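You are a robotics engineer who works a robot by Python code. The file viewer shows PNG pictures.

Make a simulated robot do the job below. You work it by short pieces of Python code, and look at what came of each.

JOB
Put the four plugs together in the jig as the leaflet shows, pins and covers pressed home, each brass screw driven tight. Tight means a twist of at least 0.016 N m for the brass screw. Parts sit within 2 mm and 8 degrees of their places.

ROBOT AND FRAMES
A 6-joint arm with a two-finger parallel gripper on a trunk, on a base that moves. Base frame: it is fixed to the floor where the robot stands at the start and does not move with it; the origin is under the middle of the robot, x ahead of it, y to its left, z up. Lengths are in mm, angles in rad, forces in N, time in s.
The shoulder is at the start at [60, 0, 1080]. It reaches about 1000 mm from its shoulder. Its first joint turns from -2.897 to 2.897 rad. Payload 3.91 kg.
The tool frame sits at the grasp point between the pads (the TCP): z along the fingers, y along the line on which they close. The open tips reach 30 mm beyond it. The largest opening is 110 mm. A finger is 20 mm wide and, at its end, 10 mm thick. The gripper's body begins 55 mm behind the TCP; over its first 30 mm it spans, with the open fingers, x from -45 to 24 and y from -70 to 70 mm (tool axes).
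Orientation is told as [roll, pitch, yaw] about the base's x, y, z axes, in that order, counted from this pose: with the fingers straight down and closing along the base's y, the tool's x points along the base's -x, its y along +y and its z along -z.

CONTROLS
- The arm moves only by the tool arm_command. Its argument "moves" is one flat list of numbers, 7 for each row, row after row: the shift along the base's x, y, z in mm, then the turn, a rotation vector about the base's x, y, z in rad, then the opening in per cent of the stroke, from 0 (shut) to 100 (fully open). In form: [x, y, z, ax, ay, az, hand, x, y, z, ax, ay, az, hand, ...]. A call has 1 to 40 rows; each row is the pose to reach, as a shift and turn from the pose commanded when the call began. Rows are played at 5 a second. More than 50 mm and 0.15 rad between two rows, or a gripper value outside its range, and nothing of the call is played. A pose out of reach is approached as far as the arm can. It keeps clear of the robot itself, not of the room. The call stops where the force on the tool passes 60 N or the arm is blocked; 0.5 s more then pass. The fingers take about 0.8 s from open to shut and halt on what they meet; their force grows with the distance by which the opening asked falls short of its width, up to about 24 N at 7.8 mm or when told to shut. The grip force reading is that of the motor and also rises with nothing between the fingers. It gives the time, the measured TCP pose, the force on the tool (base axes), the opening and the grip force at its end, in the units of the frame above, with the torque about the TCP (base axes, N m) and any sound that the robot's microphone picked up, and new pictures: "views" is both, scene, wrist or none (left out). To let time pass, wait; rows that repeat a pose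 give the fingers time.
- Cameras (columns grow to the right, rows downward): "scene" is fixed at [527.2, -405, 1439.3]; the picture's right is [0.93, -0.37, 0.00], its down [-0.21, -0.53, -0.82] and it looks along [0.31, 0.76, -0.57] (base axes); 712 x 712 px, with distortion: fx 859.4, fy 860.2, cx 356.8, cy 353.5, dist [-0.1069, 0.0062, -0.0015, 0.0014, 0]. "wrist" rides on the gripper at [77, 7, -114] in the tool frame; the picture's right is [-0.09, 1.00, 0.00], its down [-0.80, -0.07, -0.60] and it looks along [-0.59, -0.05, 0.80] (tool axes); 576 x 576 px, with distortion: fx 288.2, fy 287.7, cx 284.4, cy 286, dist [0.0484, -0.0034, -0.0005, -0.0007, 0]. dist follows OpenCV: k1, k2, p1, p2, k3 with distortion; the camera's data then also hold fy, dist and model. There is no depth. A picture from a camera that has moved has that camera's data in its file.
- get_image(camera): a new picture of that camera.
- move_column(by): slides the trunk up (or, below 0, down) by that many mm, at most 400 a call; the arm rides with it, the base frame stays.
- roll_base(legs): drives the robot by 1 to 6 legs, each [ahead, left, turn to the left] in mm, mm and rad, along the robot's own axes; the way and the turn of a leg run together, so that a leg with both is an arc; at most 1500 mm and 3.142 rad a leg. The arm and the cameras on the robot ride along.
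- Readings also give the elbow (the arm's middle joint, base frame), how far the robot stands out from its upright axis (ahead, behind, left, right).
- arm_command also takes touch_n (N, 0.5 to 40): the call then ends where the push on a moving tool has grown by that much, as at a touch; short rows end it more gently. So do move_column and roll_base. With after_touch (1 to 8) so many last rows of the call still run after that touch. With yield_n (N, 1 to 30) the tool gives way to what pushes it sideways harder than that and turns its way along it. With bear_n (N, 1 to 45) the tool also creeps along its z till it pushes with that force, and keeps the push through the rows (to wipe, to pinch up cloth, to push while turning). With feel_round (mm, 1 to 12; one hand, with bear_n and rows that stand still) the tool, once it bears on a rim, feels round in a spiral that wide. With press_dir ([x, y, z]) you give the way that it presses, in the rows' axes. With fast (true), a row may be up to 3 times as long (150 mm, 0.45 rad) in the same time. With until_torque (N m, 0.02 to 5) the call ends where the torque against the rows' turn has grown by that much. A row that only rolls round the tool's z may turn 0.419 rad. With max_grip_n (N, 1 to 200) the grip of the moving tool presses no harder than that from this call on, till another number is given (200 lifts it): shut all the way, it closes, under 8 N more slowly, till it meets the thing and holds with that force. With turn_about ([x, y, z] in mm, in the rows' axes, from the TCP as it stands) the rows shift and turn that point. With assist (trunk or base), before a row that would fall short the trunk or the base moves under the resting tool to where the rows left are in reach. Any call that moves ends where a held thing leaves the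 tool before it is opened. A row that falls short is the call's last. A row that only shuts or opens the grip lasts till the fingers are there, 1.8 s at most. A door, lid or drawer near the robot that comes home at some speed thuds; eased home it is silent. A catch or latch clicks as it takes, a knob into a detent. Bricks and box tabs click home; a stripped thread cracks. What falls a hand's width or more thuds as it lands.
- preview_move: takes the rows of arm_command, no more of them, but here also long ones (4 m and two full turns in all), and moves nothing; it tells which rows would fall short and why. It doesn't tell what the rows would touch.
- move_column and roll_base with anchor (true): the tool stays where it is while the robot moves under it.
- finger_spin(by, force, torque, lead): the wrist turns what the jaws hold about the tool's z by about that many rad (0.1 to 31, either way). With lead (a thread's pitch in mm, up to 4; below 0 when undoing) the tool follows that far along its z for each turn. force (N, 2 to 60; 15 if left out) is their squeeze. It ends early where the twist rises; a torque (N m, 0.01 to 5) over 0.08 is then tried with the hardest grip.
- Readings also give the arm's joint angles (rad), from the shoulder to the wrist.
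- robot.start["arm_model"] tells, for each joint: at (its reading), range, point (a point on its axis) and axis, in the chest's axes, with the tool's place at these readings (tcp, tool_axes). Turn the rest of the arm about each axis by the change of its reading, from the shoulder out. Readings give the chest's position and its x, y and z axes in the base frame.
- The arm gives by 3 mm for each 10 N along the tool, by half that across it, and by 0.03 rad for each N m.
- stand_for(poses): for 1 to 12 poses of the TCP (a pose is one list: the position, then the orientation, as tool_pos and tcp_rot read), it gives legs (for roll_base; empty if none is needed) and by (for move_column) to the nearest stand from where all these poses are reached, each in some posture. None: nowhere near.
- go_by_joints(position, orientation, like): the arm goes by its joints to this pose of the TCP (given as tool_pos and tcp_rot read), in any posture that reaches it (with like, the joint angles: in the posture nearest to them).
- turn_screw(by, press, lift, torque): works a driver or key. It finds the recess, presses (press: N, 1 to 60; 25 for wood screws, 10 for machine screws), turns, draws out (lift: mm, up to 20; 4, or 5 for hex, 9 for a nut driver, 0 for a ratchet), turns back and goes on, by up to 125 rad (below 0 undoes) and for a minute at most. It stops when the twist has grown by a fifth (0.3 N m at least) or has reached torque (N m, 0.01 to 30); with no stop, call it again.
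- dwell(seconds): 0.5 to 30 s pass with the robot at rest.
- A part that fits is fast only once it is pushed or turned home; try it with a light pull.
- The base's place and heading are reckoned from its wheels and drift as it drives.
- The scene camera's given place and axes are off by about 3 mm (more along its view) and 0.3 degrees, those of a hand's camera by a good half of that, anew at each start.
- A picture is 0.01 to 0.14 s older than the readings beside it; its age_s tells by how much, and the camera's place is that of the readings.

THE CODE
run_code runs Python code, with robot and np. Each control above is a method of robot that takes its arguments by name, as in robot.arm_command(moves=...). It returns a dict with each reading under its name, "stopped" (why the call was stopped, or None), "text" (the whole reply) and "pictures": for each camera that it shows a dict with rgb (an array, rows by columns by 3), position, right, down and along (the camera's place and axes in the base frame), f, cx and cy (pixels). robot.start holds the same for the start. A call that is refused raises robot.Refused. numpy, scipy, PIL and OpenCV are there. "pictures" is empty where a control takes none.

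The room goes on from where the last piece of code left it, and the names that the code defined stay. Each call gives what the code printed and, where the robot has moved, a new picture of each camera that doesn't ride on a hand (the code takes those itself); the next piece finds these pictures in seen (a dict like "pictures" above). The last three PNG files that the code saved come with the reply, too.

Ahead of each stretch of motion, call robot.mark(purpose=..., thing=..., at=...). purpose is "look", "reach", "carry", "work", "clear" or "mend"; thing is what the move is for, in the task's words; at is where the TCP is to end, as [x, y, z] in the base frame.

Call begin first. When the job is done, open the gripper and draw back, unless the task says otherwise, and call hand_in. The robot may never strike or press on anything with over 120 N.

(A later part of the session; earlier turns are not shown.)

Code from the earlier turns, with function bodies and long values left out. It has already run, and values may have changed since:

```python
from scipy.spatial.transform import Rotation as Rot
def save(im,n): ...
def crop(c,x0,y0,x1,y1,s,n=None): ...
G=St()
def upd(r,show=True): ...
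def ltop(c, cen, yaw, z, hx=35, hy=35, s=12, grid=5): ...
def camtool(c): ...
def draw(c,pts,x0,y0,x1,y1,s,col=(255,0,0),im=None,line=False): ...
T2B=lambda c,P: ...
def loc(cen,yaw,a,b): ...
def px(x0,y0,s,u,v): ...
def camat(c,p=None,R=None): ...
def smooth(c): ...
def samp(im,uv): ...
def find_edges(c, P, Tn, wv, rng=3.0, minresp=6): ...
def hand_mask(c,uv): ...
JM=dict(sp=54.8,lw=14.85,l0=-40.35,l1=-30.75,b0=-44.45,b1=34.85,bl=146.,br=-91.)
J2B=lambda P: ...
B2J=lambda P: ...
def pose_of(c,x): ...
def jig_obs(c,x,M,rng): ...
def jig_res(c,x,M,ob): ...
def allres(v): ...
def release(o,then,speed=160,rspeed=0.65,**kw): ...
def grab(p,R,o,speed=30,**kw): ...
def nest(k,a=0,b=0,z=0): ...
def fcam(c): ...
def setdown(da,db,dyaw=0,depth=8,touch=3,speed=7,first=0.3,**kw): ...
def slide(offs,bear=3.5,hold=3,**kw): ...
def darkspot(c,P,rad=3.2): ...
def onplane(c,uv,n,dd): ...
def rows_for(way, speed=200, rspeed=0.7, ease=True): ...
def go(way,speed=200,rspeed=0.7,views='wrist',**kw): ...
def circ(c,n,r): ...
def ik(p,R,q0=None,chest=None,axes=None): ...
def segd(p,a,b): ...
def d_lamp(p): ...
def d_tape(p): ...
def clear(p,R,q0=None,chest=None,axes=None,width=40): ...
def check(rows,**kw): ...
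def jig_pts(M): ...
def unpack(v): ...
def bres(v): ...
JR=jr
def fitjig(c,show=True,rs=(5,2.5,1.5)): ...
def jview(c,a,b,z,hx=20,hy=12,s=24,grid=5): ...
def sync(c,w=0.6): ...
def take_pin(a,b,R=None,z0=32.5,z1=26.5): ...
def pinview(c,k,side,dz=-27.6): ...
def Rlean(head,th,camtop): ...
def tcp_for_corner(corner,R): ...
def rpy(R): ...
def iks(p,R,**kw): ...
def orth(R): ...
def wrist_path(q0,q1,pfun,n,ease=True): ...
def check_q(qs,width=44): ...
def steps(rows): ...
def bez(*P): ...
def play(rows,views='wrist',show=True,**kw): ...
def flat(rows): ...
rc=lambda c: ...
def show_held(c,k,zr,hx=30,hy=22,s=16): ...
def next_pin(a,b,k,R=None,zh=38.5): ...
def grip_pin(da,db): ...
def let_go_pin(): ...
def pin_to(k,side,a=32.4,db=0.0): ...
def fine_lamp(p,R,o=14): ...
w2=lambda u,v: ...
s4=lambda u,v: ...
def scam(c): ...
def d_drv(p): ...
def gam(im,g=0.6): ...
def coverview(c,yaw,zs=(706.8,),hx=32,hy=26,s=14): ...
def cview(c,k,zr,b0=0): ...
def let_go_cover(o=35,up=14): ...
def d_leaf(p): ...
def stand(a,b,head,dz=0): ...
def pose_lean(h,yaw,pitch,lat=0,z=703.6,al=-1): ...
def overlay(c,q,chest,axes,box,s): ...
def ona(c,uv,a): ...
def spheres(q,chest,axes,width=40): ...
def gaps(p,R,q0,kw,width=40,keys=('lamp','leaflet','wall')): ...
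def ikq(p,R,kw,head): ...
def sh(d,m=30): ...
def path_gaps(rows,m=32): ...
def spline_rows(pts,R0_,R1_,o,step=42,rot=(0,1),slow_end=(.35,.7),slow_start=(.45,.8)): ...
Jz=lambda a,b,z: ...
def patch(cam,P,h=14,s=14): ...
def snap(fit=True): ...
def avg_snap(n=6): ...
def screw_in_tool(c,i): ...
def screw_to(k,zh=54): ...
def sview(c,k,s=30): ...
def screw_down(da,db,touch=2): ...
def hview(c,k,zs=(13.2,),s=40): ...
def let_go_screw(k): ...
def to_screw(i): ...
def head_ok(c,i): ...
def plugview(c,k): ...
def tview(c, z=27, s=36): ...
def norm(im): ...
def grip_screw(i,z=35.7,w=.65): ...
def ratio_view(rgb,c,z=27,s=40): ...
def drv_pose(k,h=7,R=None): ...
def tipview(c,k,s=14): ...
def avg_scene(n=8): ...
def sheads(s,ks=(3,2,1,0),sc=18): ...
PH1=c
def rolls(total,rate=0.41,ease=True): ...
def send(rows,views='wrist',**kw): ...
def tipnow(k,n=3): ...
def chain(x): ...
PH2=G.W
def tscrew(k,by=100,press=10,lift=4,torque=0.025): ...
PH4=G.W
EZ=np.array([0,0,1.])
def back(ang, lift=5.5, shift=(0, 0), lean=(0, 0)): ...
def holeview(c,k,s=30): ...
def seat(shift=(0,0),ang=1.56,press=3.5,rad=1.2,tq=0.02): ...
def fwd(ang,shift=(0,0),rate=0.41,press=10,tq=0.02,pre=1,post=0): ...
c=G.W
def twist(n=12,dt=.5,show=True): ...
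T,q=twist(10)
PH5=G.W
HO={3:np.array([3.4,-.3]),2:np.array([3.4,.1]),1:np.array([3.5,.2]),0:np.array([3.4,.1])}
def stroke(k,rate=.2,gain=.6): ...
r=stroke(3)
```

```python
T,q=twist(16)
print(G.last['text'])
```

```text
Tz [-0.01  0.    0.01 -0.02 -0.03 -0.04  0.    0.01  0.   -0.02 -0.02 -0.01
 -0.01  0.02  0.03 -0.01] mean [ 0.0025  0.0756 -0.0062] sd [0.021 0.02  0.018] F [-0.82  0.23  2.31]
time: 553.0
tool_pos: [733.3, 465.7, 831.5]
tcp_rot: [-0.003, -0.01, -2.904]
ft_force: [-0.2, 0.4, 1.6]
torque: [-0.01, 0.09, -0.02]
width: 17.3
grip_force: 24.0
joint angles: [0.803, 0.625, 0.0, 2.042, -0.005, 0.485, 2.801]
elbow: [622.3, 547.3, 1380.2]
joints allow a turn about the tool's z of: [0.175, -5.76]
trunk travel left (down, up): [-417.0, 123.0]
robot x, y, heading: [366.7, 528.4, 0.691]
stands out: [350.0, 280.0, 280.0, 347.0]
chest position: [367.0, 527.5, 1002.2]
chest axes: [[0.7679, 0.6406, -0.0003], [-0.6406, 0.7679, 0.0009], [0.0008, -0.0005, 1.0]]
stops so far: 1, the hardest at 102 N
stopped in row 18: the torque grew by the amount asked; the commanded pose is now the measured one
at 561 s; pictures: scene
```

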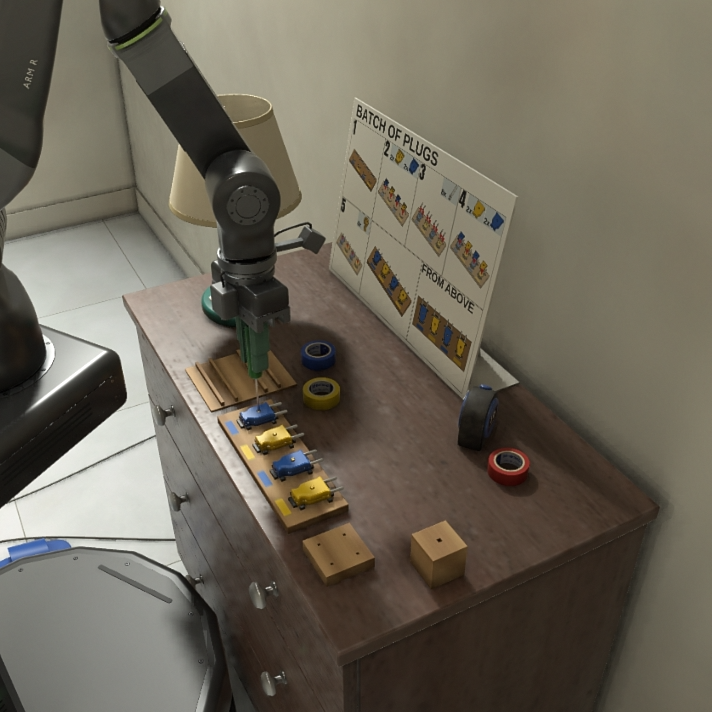

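```python
back(3.14+.15,lift=3.5,lean=(.003,.002)); t=tipnow(3,2)
r=seat(-.6*(t[:2]-HO[3]),ang=.1,rad=1.0); t1=tipnow(3,3); ims=[holeview(G.W,3,24)]
if not r['stopped'] and t1[2]<11.5:
    r=fwd(3.1,rate=.12,pre=2); t2=tipnow(3,3); ims.append(holeview(G.W,3,24))
save(np.hstack(ims),'a.png')
```

```text
t 563.9 J [  3.3 110.4 122.3] rot [0.001, 0.0, 0.391] J7 -0.499 F [-0.3, -0.2, -0.7] T [0.01, -0.01, -0.03] w 17.3 []
   tip [ 3.57  0.37 14.92] lean [-0.0009 -0.001 ]
t 567.5 J [  3.2 109.3 118.3] rot [0.005, 0.0, 0.294] J7 -0.41 F [0.5, -0.1, 3.1] T [0.02, -0.09, 0.0] w 17.3 []
   tip [ 3.19 -0.16 11.01] lean [-0.0019 -0.0019]
t 568.8 J [  3.4 108.8 118.2] rot [0.004, -0.002, 0.245] J7 -0.372 F [-0.6, 0.3, 2.4] T [0.02, -0.03, -0.03] w 17.3 ['stopped in row 5: the torque grew by the amount asked; the commanded pose is now the measured one']
   tip [ 3.46 -0.34 11.  ] lean [0.0006 0.0035]
at 569 s; pictures: scene, a.png
```

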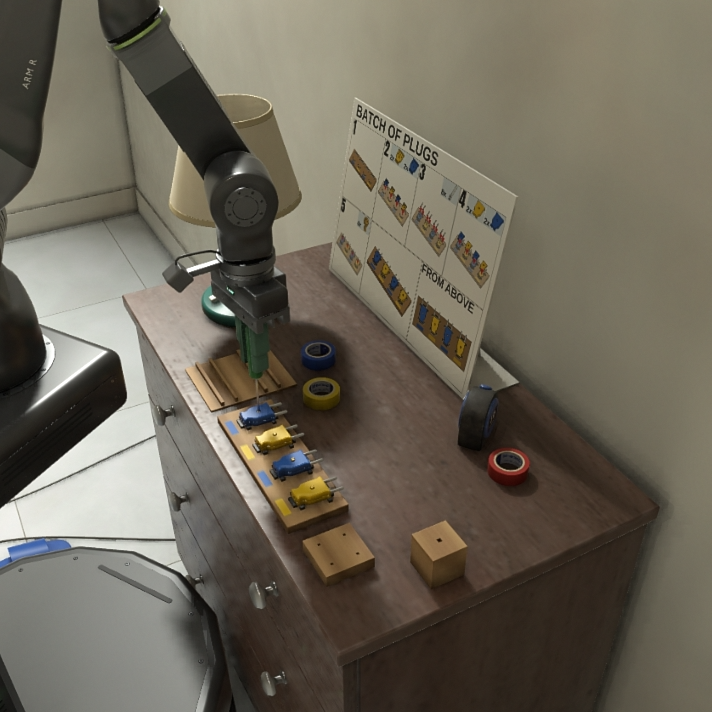

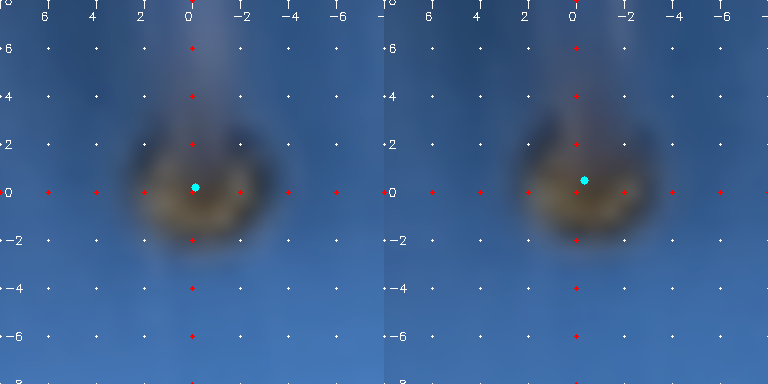

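```python
def nudge(a,press=10):
    z=np.zeros(3)
    return send([(z,z),(z,z),(z,-EZ*a/2),(z,-EZ*a),(z,-EZ*a)],bear_n=press)
r=nudge(.1); T,q=twist(14); t=tipnow(3,3)
```

```text
t 569.9 J [  2.4 108.7 118.1] rot [0.005, -0.007, 0.15] J7 -0.278 F [0.5, 0.0, 11.4] T [0.02, -0.01, 0.05] w 17.3 []
Tz [ 0.03  0.01  0.05  0.02  0.01  0.02  0.    0.02  0.06  0.03 -0.03  0.02
  0.06  0.03] mean [0.0486 0.0164 0.0236] sd [0.017 0.015 0.023] F [-0.37  0.51 10.59]
   tip [ 3.35 -0.2  10.66] lean [0.0069 0.0045]
at 577 s; pictures: scene
```

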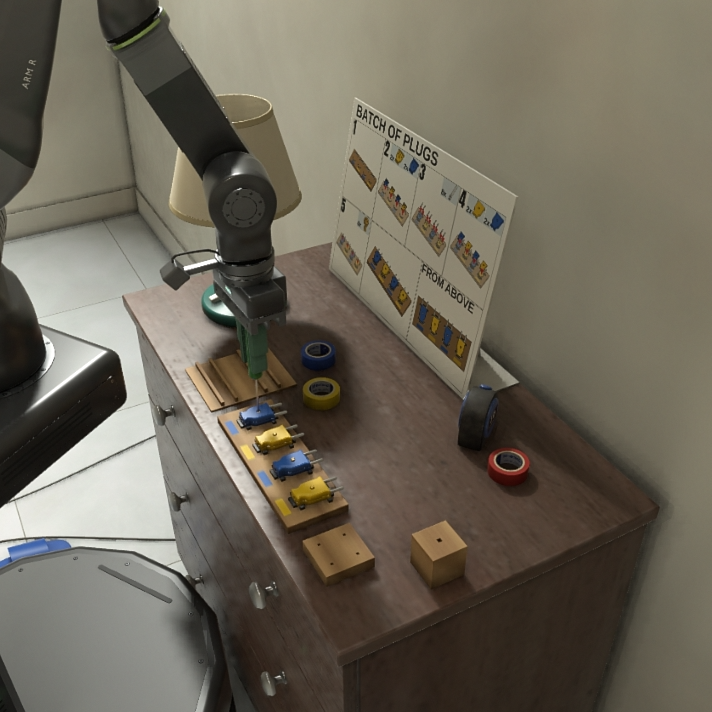

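```python
T2,q=twist(22); A=np.r_[T[:,2],T2[:,2]]; print(A.mean().round(4),(A.std()/np.sqrt(len(A))).round(4), q['tcp_rot'])
save(np.hstack([plugview(G.W,3),plugview(G.W,2)]),'a.png')
```

```text
Tz [ 0.01  0.01  0.    0.01  0.02 -0.01  0.02  0.03 -0.01  0.03  0.04  0.02
  0.02 -0.01  0.    0.01  0.04  0.02 -0.01  0.02  0.   -0.03] mean [0.0477 0.01   0.0105] sd [0.021 0.023 0.017] F [-0.31  0.5  10.49]
0.0156 0.0035 [0.006, -0.006, 0.147]
at 588 s; pictures: scene, a.png
```

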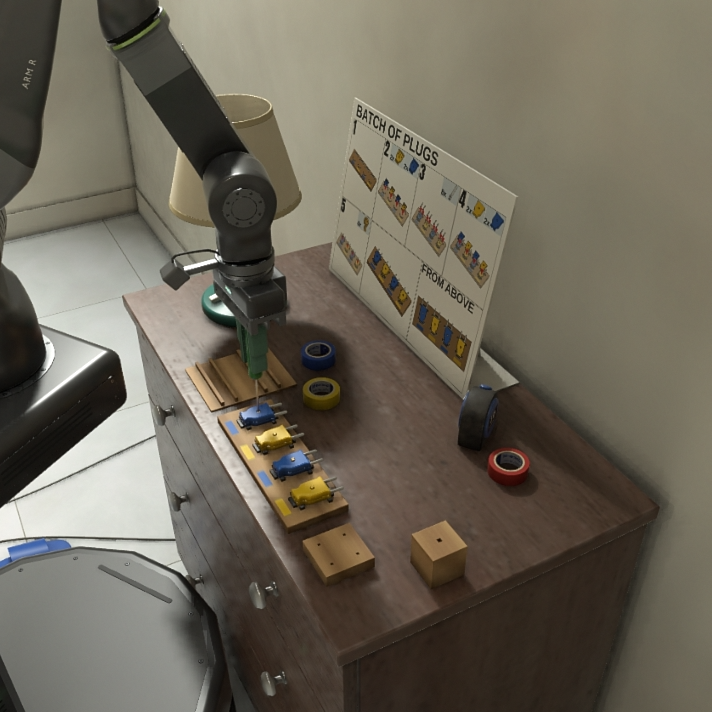

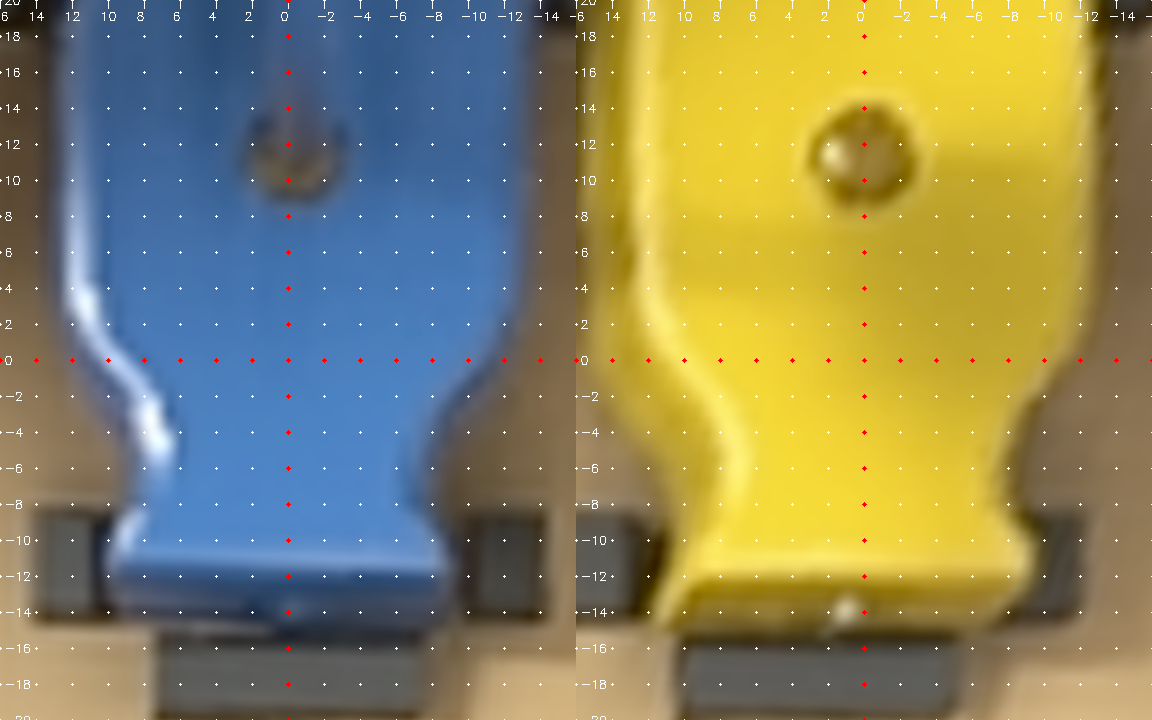

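```python
z=np.zeros(3)
r=send([(z,-EZ*.05),(z,-EZ*.1),(z,-EZ*.1)],bear_n=10)
T,q=twist(24); print(T[:12,2].mean(),T[12:,2].mean()); t=tipnow(3,3)
```

```text
t 589.1 J [  3.4 110.4 118.9] rot [-0.002, -0.004, 0.052] J7 -0.159 F [1.0, -0.1, 10.8] T [-0.03, -0.03, 0.09] w 17.3 []
Tz [ 0.03  0.    0.02  0.04  0.03  0.03  0.05 -0.01  0.01  0.04  0.02  0.05
  0.    0.04  0.01  0.    0.02  0.    0.03  0.04  0.03  0.02  0.05  0.05] mean [ 0.0296 -0.0004  0.025 ] sd [0.021 0.02  0.018] F [ 0.15  0.18 10.28]
0.025833333333333333 0.024166666666666666
   tip [ 3.29  0.02 10.51] lean [ 0.0038 -0.0017]
at 601 s; pictures: scene
```

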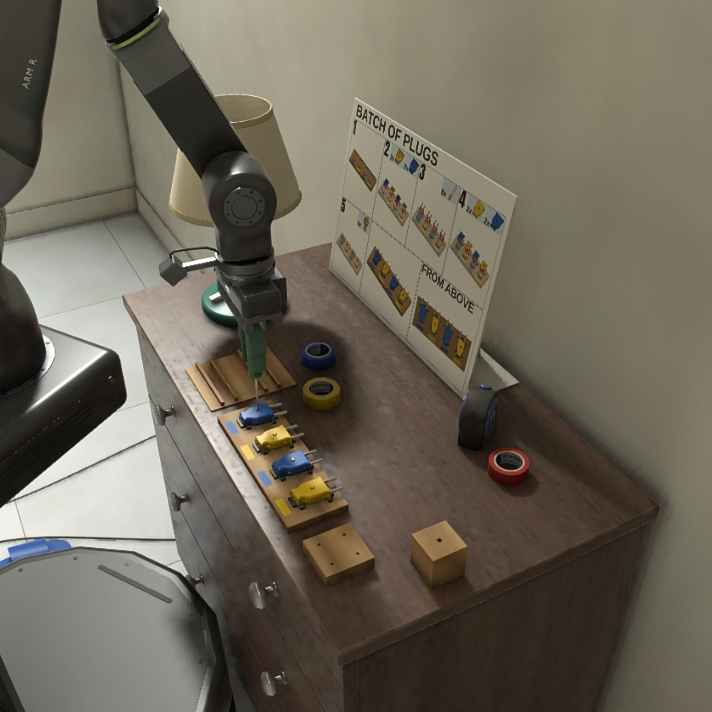

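```python
r=send([(z,-EZ*.05),(z,-EZ*.05)],bear_n=10)
T,q=twist(24); t=tipnow(3,3)
```

```text
t 601.9 J [  3.3 110.  118.6] rot [0.003, 0.001, 0.0] J7 -0.119 F [0.1, -0.5, 11.6] T [0.07, 0.1, 0.07] w 17.3 []
Tz [ 0.05  0.04  0.07  0.04  0.01  0.05  0.04  0.05  0.03  0.04  0.04  0.04
  0.02  0.02  0.01  0.06  0.04  0.02 -0.02  0.05  0.06 -0.02  0.01  0.02] mean [0.0579 0.0854 0.0321] sd [0.023 0.023 0.023] F [-0.5   0.55 10.78]
   tip [ 3.42 -0.08 10.65] lean [-0.0004  0.0028]
at 614 s; pictures: scene
```

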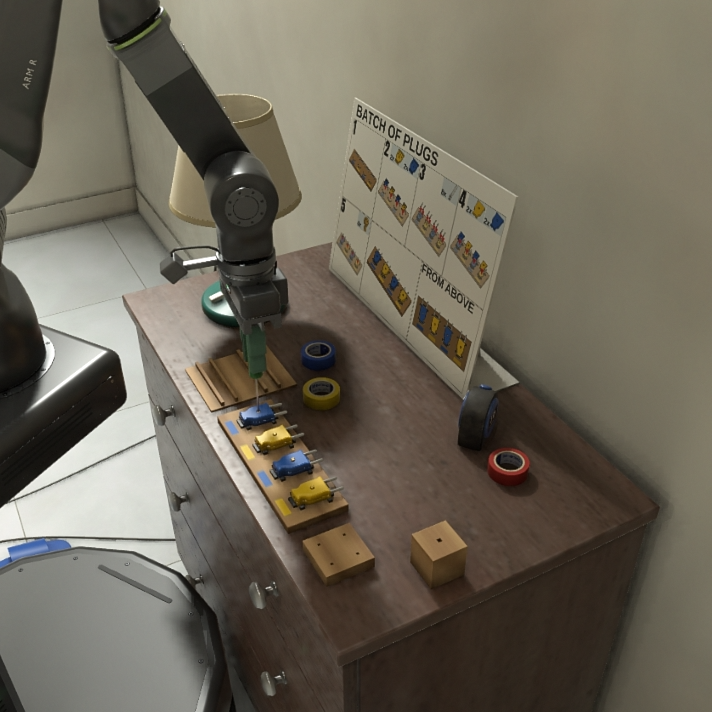

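```python
print([l for l in q['text'].split('\n') if 'sound' in l or 'crack' in l or 'heard' in l])
def hop(k0,k1,t,F,J7=-2.6,lean=(0,0),zt=17.3,top=24):
    # t: tip now (nest k0), F: press now; rows from the commanded pose
    s=np.array([t[0],t[1],t[2]-.3*F]); e=np.r_[HO[k1]+[0,(k1-k0)*JM['sp']],zt]
    ang=G.last['joint angles'][-1]-.09*(k0-k1)-J7
    n=max(7,int(np.ceil(abs(ang)/.146))+1); lean=np.array(lean,float); Rf=Rot.from_rotvec(JR@np.array([lean[1],-lean[0],0]))
    rows=[(EZ*(17-s[2]),np.zeros(3))]; prev=np.zeros(3)
    for i in range(1,n):
        u=i/(n-1); w=u*u*(3-2*u)
        p=np.r_[s[:2]+(e[:2]-s[:2])*w-108*lean,17+(zt-17)*u+(top-17)*np.sin(np.pi*u)**.7 if u<1 else zt]
        v=(Rot.from_rotvec(EZ*ang*u)*Rf).as_rotvec(); nn=np.linalg.norm(v); alt=v*(1-2*np.pi/nn)
        if np.linalg.norm(alt-prev)<np.linalg.norm(v-prev): v=alt
        prev=v; rows.append((JR@(p-s),v))
    return rows
rows=hop(3,2,t,10.8,lean=(-.002,0))
for d,v in rows[::3]: print((d@JR).round(1),v.round(2))
robot.mark(purpose='carry',thing='screwdriver to the brass screw of the left yellow plug',at=[float(x) for x in drv_pose(2,2)])
r=send(rows); t=tipnow(2,3); save(holeview(G.W,2),'a.png'); save(G.W['rgb'],'b.png')
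```

```text
[]
[0.  0.  9.6] [0. 0. 0.]
[ 0.2 -4.5 14.1] [-0.    0.    0.42]
[  0.2 -15.6  16.2] [-0.    0.    0.84]
[  0.2 -29.8  16.7] [-0.    0.    1.27]
[  0.2 -43.3  15.8] [-0.    0.    1.69]
[  0.2 -52.6  13.3] [-0.    0.    2.11]
t 618.1 J [  3.8  53.9 124.9] rot [0.003, -0.001, 2.389] J7 -2.651 F [0.2, -0.6, 0.3] T [-0.04, 0.02, -0.01] w 17.3 []
   tip [ 4.17 -1.77 16.53] lean [-0.0019 -0.0013]
at 618 s; pictures: scene, a.png, b.png
```

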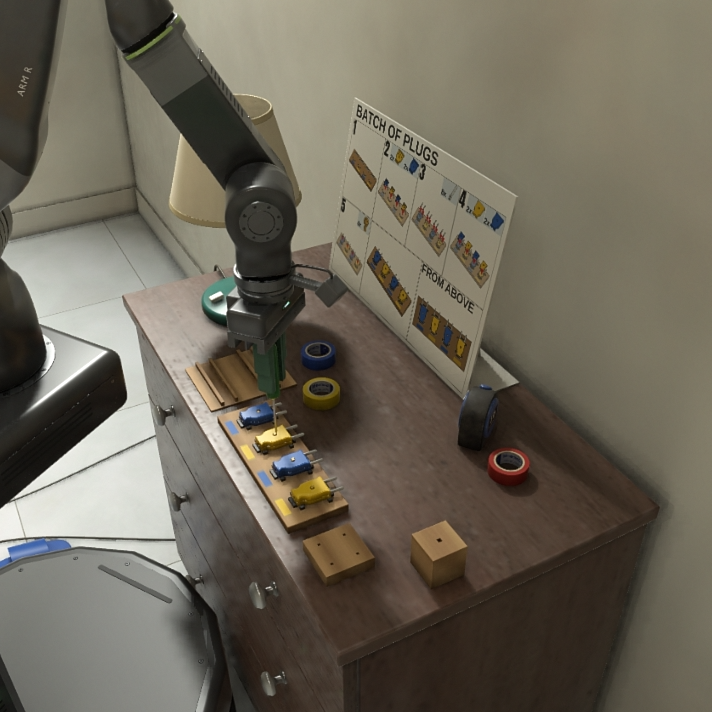

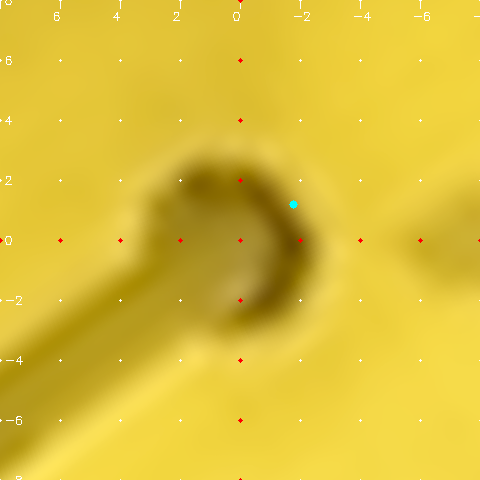

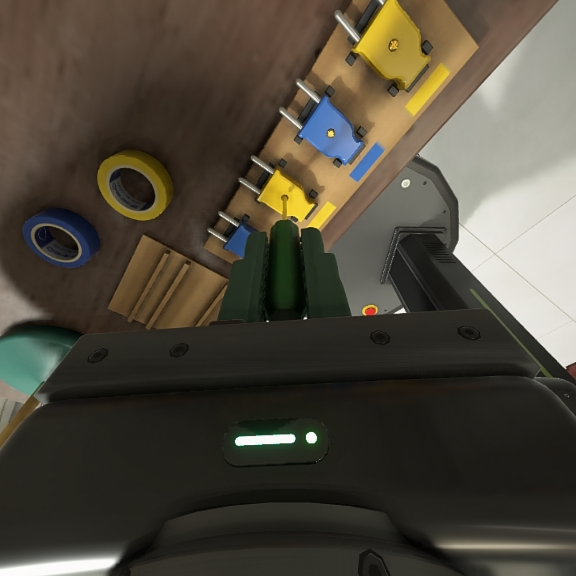

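```python
robot.mark(purpose='work',thing='brass screw of the left yellow plug',at=[float(x) for x in drv_pose(2,-4)])
def seat(shift=(0,0),ang=1.56,press=3.5,rad=1.2,tq=0.02):
    d=JR@np.r_[shift,0]; rr=np.array([.35,.5,.65,.8,.9,1,1,1,1,.9,.5,0])*rad
    rows=[(d,np.zeros(3))]
    for i,q in enumerate(rr):
        th=-i*np.pi/3
        rows.append((d+JR@np.array([q*np.cos(th),q*np.sin(th),0]),-EZ*ang*(i+1)/len(rr)))
    return send(rows,bear_n=press,until_torque=tq)
r=seat((-.8,1.4),ang=1.7,rad=1.3); t=tipnow(2,3); save(holeview(G.W,2),'a.png'); save(tipview(G.W,2),'b.png')
```

```text
t 621.2 J [  2.3  55.6 121.5] rot [0.001, -0.006, 0.682] J7 -0.955 F [-0.2, -0.4, 2.6] T [-0.02, -0.04, 0.0] w 17.3 []
   tip [ 2.63  0.62 13.74] lean [0.0022 0.0032]
tip in nest [ 2.63  0.62 13.74] crop 253 168 14
at 621 s; pictures: scene, a.png, b.png
```

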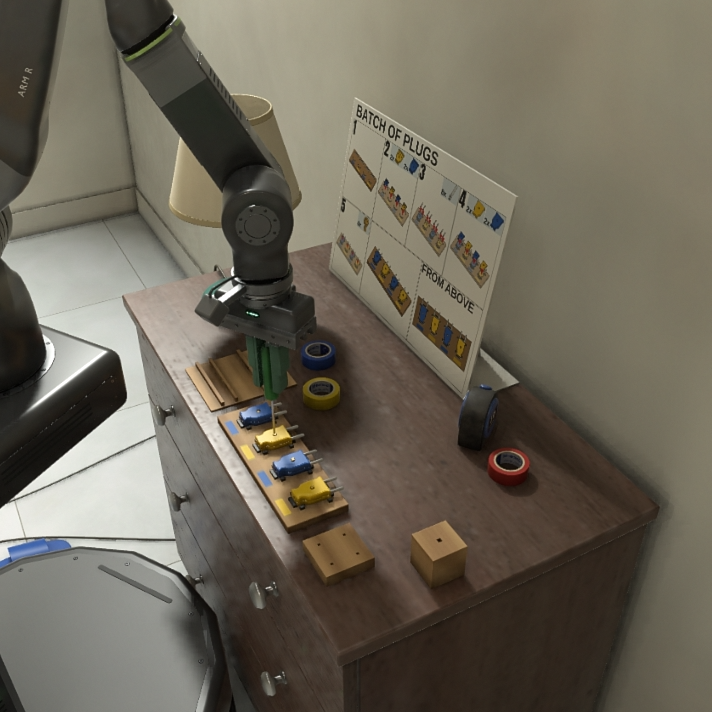

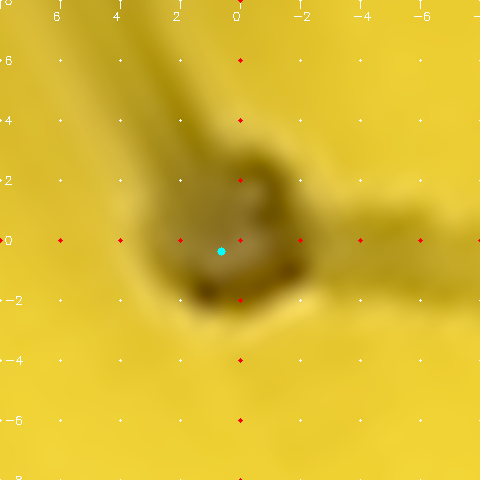

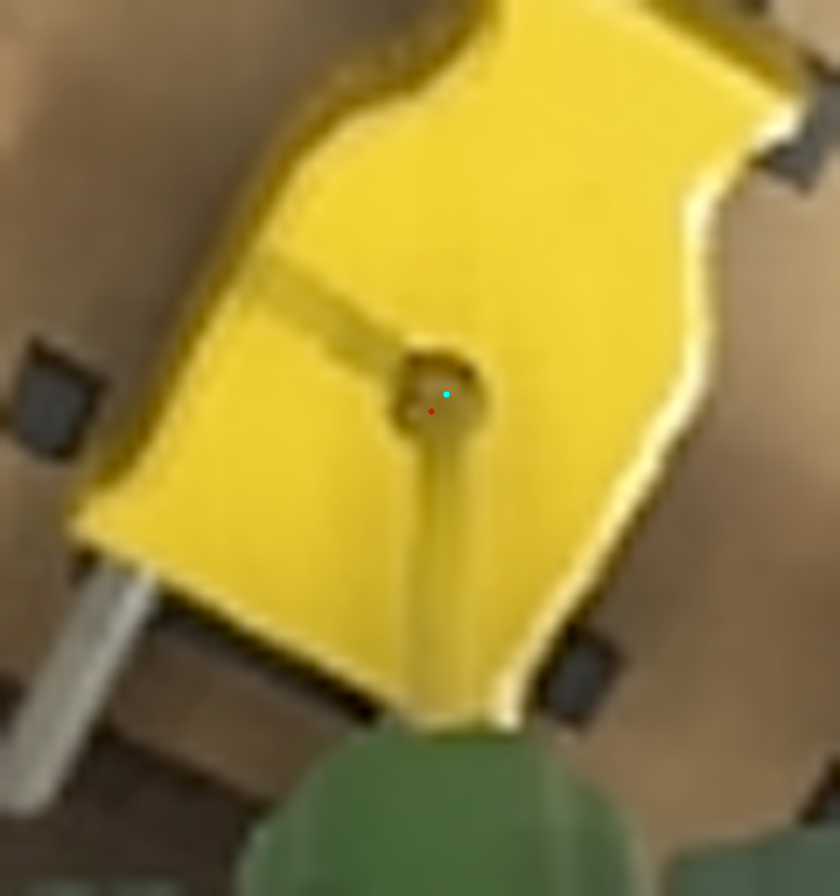

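```python
r=fwd(3.7,(.4,-.3)); t=tipnow(2,3); save(holeview(G.W,2),'a.png'); save(tipview(G.W,2),'b.png')
```

```text
t 624.2 J [  2.7  56.1 120.5] rot [0.002, -0.002, -3.014] J7 2.763 F [-1.5, -1.0, 11.0] T [-0.04, 0.07, 0.0] w 17.3 []
   tip [ 3.73 -0.11 12.73] lean [ 0.0023 -0.0019]
tip in nest [ 3.73 -0.11 12.73] crop 254 169 14
at 624 s; pictures: scene, a.png, b.png
```

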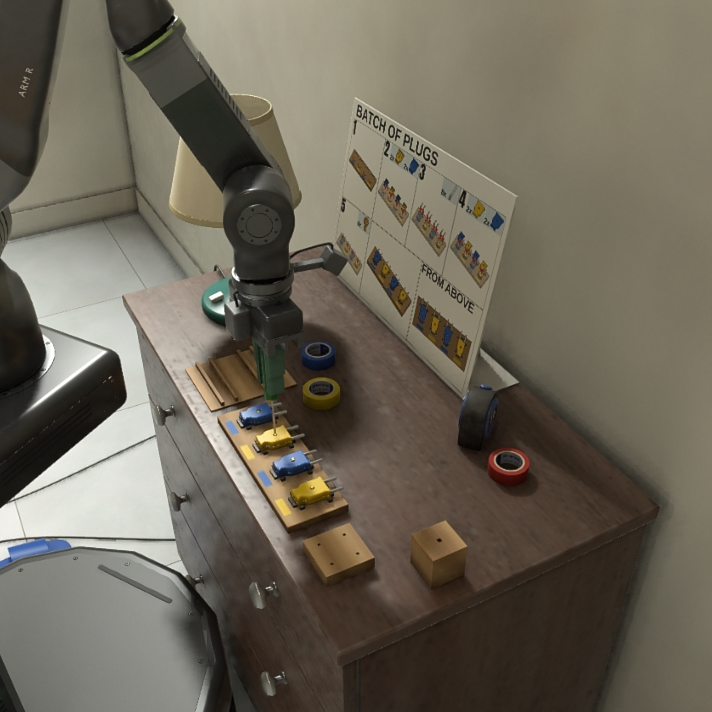

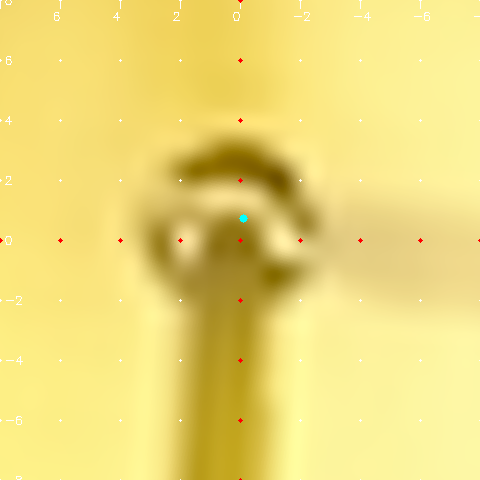

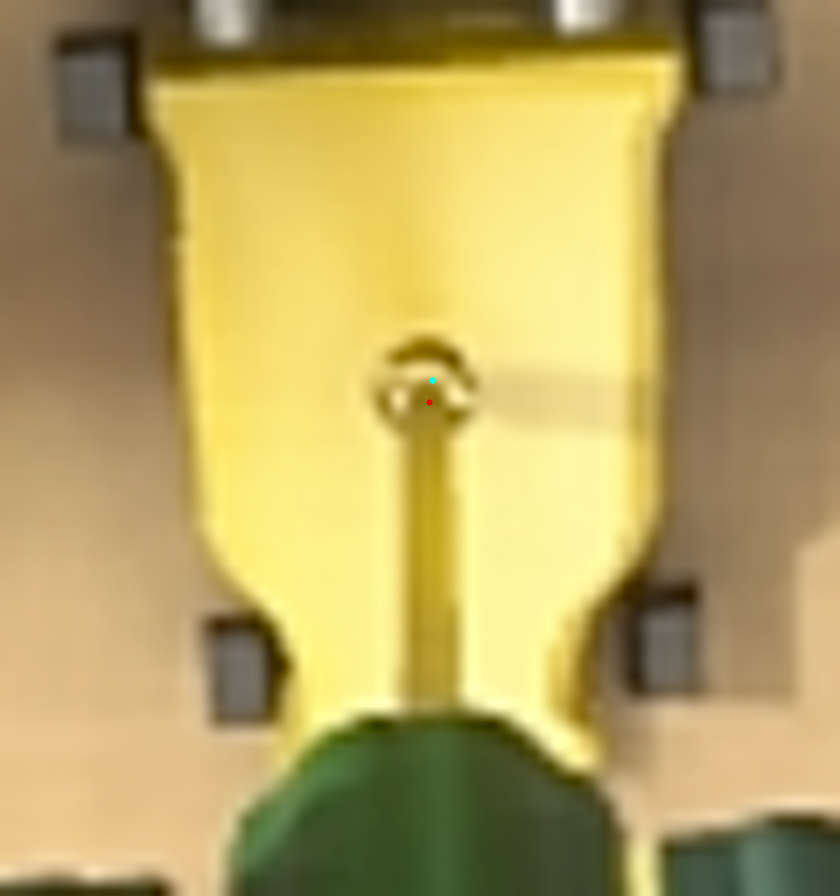

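```python
TIP=np.array([0.4,-0.1,108.0]); HO[2]=np.array([3.3,.3])
def stroke(k,rate=.41,gain=.6,zprev=None):
    back(4.76); t=tipnow(k,2)
    r=seat(-gain*(t[:2]-HO[k])); t1=tipnow(k,3); G.ims.append(holeview(G.W,k,20))
    if r['stopped']: return r,t1
    if zprev is not None and t1[2]>zprev+1.1: print('NOT SEATED'); return None,t1
    r=fwd(3.2,rate=rate); t2=tipnow(k,3); G.ims.append(holeview(G.W,k,20))
    return r,t2
G.ims=[]
for i in range(2):
    r,t=stroke(2,zprev=t[2])
    if r is None or r['stopped']: break
save(np.hstack(G.ims),'a.png')
```

```text
t 627.5 J [  4.3  56.2 121.7] rot [0.006, -0.006, 1.751] J7 -2.014 F [1.1, -0.4, -1.0] T [0.0, 0.02, 0.03] w 17.3 []
   tip [ 3.66  0.42 14.74] lean [-0.0068  0.0019]
t 630.6 J [  2.4  55.9 121.1] rot [0.0, -0.001, 0.182] J7 -0.447 F [-0.5, -0.2, 4.9] T [-0.09, 0.04, 0.05] w 17.3 []
   tip [ 3.2   0.72 12.93] lean [-0.      0.0015]
t 633.4 J [  2.1  56.4 120.7] rot [0.004, -0.004, -3.021] J7 2.779 F [-1.6, -0.3, 8.9] T [-0.04, 0.1, 0.04] w 17.3 []
   tip [ 3.82  0.36 12.42] lean [ 0.0016 -0.004 ]
t 636.7 J [  2.8  54.6 122.7] rot [0.005, -0.003, 1.748] J7 -2.011 F [0.2, 0.0, 0.3] T [0.02, -0.01, -0.01] w 17.3 []
   tip [ 3.93  0.41 14.81] lean [-0.0049  0.0016]
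t 639.8 J [  2.8  56.  120.7] rot [-0.003, -0.001, 0.185] J7 -0.436 F [-0.7, -0.6, 2.8] T [-0.14, 0.04, 0.01] w 17.3 []
   tip [ 3.1   0.89 12.63] lean [ 0.0009 -0.0037]
t 642.5 J [  3.4  56.3 119.7] rot [0.007, -0.005, -3.012] J7 2.77 F [-1.4, -0.5, 10.5] T [-0.08, 0.15, 0.0] w 17.3 []
   tip [ 3.88  0.5  11.83] lean [-0.0009 -0.0011]
at 642 s; pictures: scene, a.png
```

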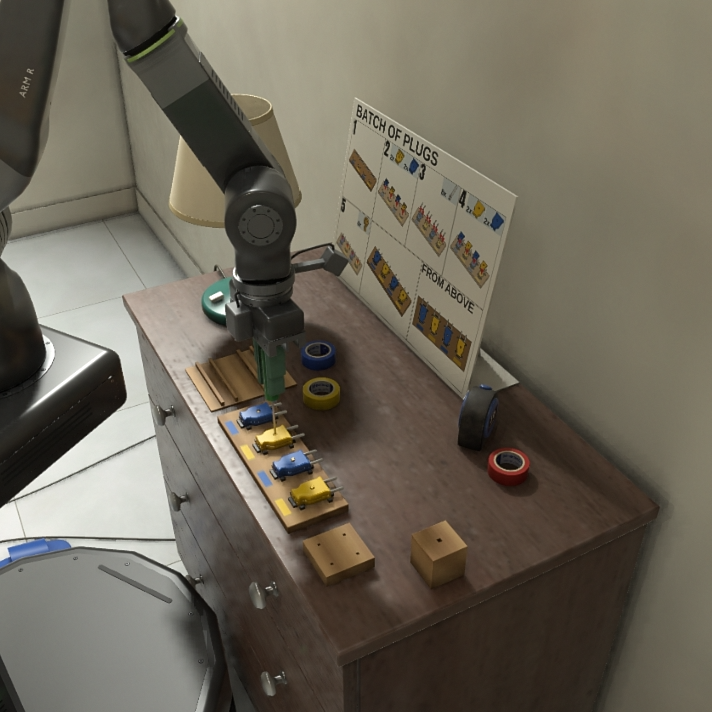

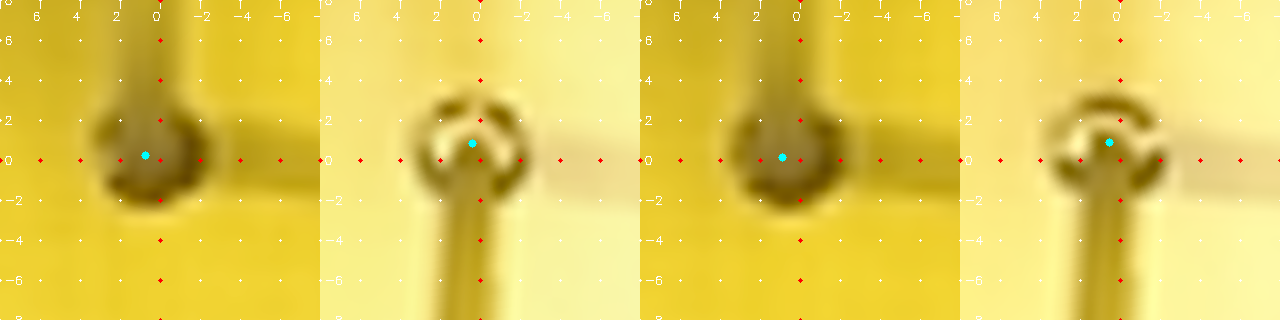

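```python
G.ims=[]
for i in range(4):
    r,t=stroke(2,zprev=t[2],rate=.41 if t[2]>11.5 else (.25 if t[2]>11.15 else .14))
    if r is None or r['stopped']: break
save(np.hstack(G.ims[-4:]),'a.png')
```

```text
t 645.6 J [  3.8  55.8 123. ] rot [0.009, -0.003, 1.744] J7 -2.0 F [0.0, 0.6, -0.5] T [0.02, -0.01, 0.03] w 17.3 []
   tip [ 3.34  0.79 13.85] lean [-0.0091  0.0011]
t 648.6 J [  3.6  56.7 119.7] rot [0.003, -0.005, 0.188] J7 -0.454 F [-0.2, 0.3, 2.3] T [-0.02, -0.05, -0.02] w 17.3 []
   tip [ 2.88  1.   12.28] lean [ 0.0021 -0.0008]
t 651.2 J [  2.1  56.5 119.6] rot [0.003, -0.001, -3.013] J7 2.765 F [-0.1, -0.5, 11.1] T [-0.06, 0.09, -0.01] w 17.3 []
   tip [ 3.37  0.56 11.44] lean [ 0.0023 -0.0023]
t 654.6 J [  3.6  56.7 123.6] rot [-0.001, -0.004, 1.748] J7 -2.012 F [0.0, 0.3, 0.2] T [-0.01, 0.0, -0.02] w 17.3 []
   tip [ 2.99  0.75 14.15] lean [0.0003 0.0019]
t 657.6 J [  2.7  57.2 119.4] rot [0.0, -0.004, 0.184] J7 -0.443 F [0.9, -0.9, 2.3] T [-0.02, -0.01, 0.01] w 17.3 []
   tip [ 3.03  1.08 11.71] lean [ 0.0021 -0.0002]
t 661.0 J [  3.5  55.7 118.5] rot [0.003, -0.011, -3.017] J7 2.773 F [-1.5, 0.0, 11.2] T [-0.08, 0.14, 0.04] w 17.3 []
   tip [ 3.75  0.53 11.01] lean [-0.0049 -0.0029]
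t 664.1 J [  3.1  56.1 121.8] rot [0.004, -0.002, 1.746] J7 -2.002 F [-0.6, -0.1, -0.3] T [0.01, 0.01, 0.03] w 17.3 []
   tip [ 3.87  0.48 12.74] lean [-0.0039 -0.0004]
t 667.2 J [  2.5  56.7 118.3] rot [-0.004, -0.002, 0.182] J7 -0.433 F [0.5, -0.9, 1.8] T [-0.08, 0.04, 0.02] w 17.3 []
   tip [ 2.98  0.95 11.31] lean [ 0.0013 -0.0046]
t 668.8 J [  5.5  56.  119.8] rot [-0.005, 0.0, -0.2] J7 -0.052 F [0.8, -0.8, 2.5] T [0.03, 0.05, -0.01] w 17.3 ['stopped in row 6: the torque grew by the amount asked; the commanded pose is now the measured one']
   tip [ 3.59  0.51 11.03] lean [-0.0019 -0.0042]
at 669 s; pictures: scene, a.png
```

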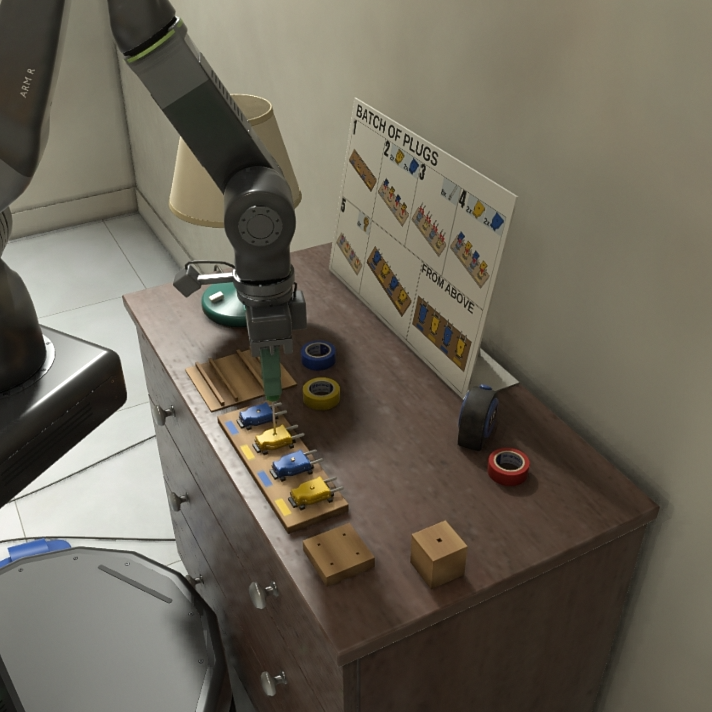

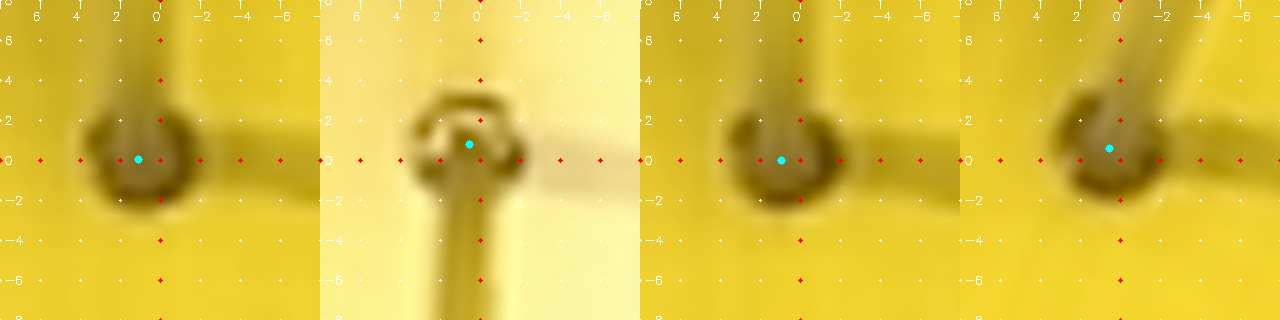

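```python
r=nudge(.17); T,q=twist(20); print(T[:8,2].mean()); t=tipnow(2,3); print(q['text'].split('\n')[-2:])
```

```text
t 670.0 J [  3.3  56.  119.1] rot [-0.007, -0.002, -0.364] J7 0.127 F [0.1, 0.2, 10.6] T [-0.02, -0.04, 0.03] w 17.3 []
Tz [ 0.05  0.05  0.    0.01  0.01  0.01  0.01  0.02  0.01  0.04 -0.03  0.01
  0.06  0.01 -0.03  0.   -0.03  0.    0.01 -0.02] mean [-0.0245  0.01    0.0095] sd [0.016 0.016 0.025] F [-0.07 -0.16 10.44]
0.02
   tip [ 3.66  0.54 10.7 ] lean [-0.0006 -0.0085]
['chest axes: [[0.7679, 0.6406, 0.0], [-0.6406, 0.7679, 0.0008], [0.0005, -0.0006, 1.0]]', 'stops so far: 1, the hardest at 102 N']
at 680 s; pictures: scene
```

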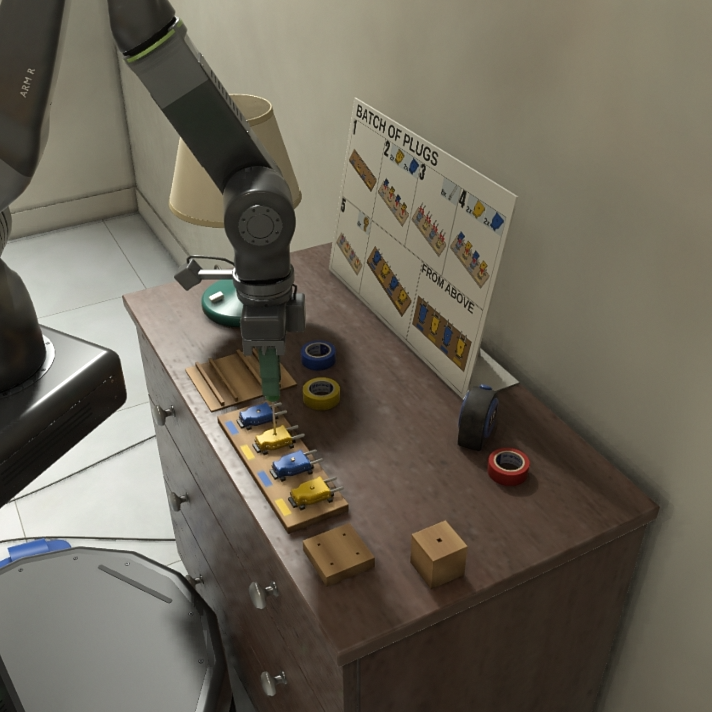

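```python
r=send([(z,-EZ*.06),(z,-EZ*.12),(z,-EZ*.12)],bear_n=10)
T,q=twist(20); print(T[:8,2].mean()); t=tipnow(2,3); print(q['text'].split('\n')[-2:])
```

```text
t 681.2 J [  3.1  55.7 119.1] rot [-0.007, -0.003, -0.489] J7 0.25 F [0.1, -1.0, 10.8] T [-0.03, 0.0, 0.04] w 17.3 []
Tz [ 0.01 -0.02  0.01  0.03  0.02  0.02  0.03  0.    0.    0.02  0.02  0.03
 -0.02  0.03  0.04  0.    0.02  0.    0.01  0.01] mean [-0.044  0.016  0.013] sd [0.022 0.022 0.016] F [-0.2  -0.38 10.82]
0.0125
   tip [ 3.56  0.41 10.65] lean [-0.0003 -0.0082]
['chest axes: [[0.7679, 0.6406, 0.0], [-0.6406, 0.7679, 0.0008], [0.0005, -0.0006, 1.0]]', 'stops so far: 1, the hardest at 102 N']
at 691 s; pictures: scene
```

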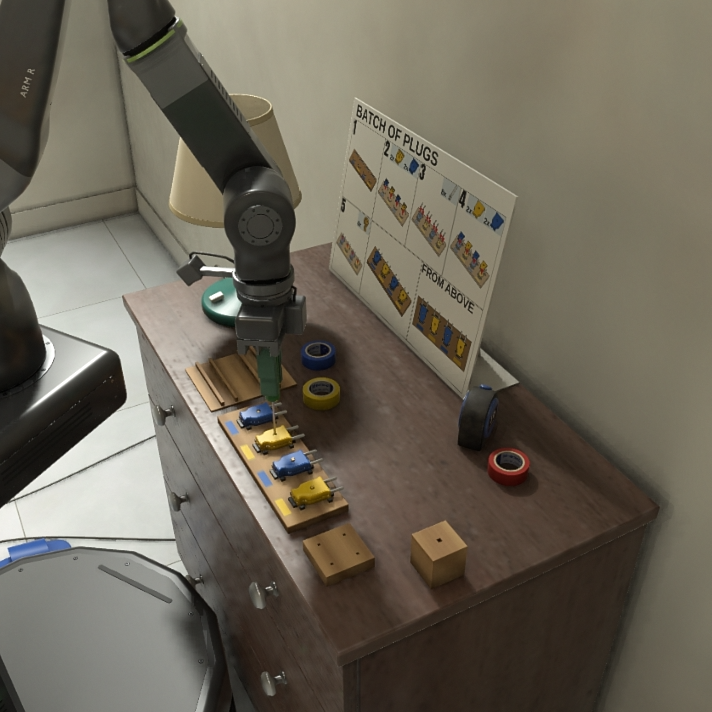

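```python
r=send([(z,-EZ*.05*i) for i in range(1,5)]+[(z,-EZ*.2)],bear_n=10,until_torque=.05)
T,q=twist(20); print(T[:8,2].mean()); t=tipnow(2,3); print(q['text'].split('\n')[-2:])
```

```text
t 693.0 J [  4.5  55.  117.9] rot [-0.004, -0.003, -0.69] J7 0.442 F [-0.1, -0.8, 9.0] T [-0.08, 0.0, 0.01] w 17.3 []
Tz [0.03 0.03 0.01 0.02 0.03 0.02 0.03 0.04 0.04 0.03 0.03 0.02 0.01 0.
 0.01 0.02 0.01 0.   0.06 0.03] mean [-0.0865  0.025   0.0235] sd [0.02  0.021 0.014] F [-0.19 -0.51  8.18]
0.026250000000000002
   tip [ 3.48  0.3  10.63] lean [ 0.0003 -0.0044]
['chest axes: [[0.7679, 0.6406, 0.0], [-0.6406, 0.7679, 0.0009], [0.0006, -0.0007, 1.0]]', 'stops so far: 1, the hardest at 102 N']
at 703 s; pictures: scene
```

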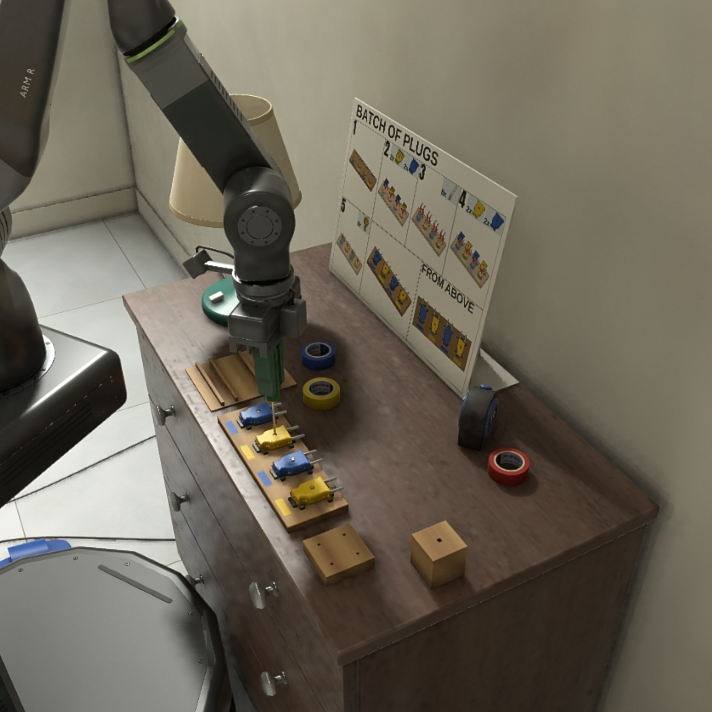

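```python
r=send([(z,-EZ*.05*i) for i in range(1,4)],bear_n=10,until_torque=.05)
T,q=twist(20); print(T[:8,2].mean()); t=tipnow(2,3); print(q['text'].split('\n')[-2:])
```

```text
t 704.7 J [  4.4  54.8 117.8] rot [-0.002, -0.004, -0.841] J7 0.592 F [-0.2, -1.0, 8.5] T [-0.07, 0.06, 0.01] w 17.3 []
Tz [0.04 0.05 0.01 0.04 0.05 0.01 0.03 0.   0.04 0.02 0.02 0.03 0.01 0.03
 0.07 0.02 0.   0.04 0.01 0.01] mean [-0.093   0.0185  0.0265] sd [0.025 0.025 0.018] F [-0.1  -0.44  8.08]
0.02875
   tip [ 3.42  0.21 10.6 ] lean [ 0.001  -0.0045]
['chest axes: [[0.7679, 0.6406, 0.0], [-0.6406, 0.7679, 0.0009], [0.0006, -0.0007, 1.0]]', 'stops so far: 1, the hardest at 102 N']
at 715 s; pictures: scene
```

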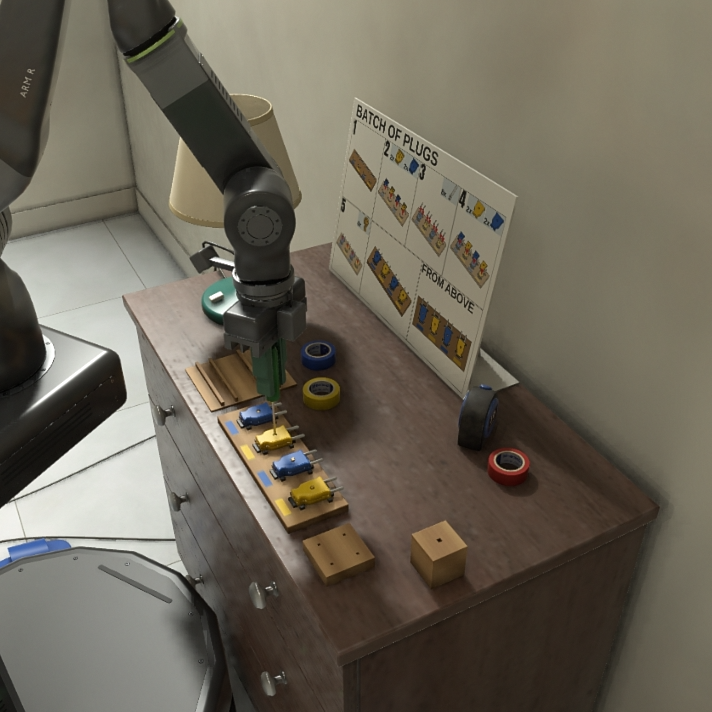

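```python
rows=hop(2,1,t,8.1,lean=(-.002,.003),zt=17.6)
robot.mark(purpose='carry',thing='screwdriver to the brass screw of the right blue plug',at=[float(x) for x in drv_pose(1,2)])
r=send(rows); t=tipnow(1,3); save(holeview(G.W,1),'a.png'); save(tipview(G.W,1),'b.png')
```

```text
t 719.9 J [  3.5   0.3 126. ] rot [-0.005, -0.005, 2.259] J7 -2.669 F [-0.1, 0.7, 0.2] T [0.02, 0.0, -0.03] w 17.3 []
   tip [ 5.41  0.35 17.06] lean [0.0018 0.0072]
tip in nest [ 5.41  0.35 17.06] crop 256 167 14
at 720 s; pictures: scene, a.png, b.png
```

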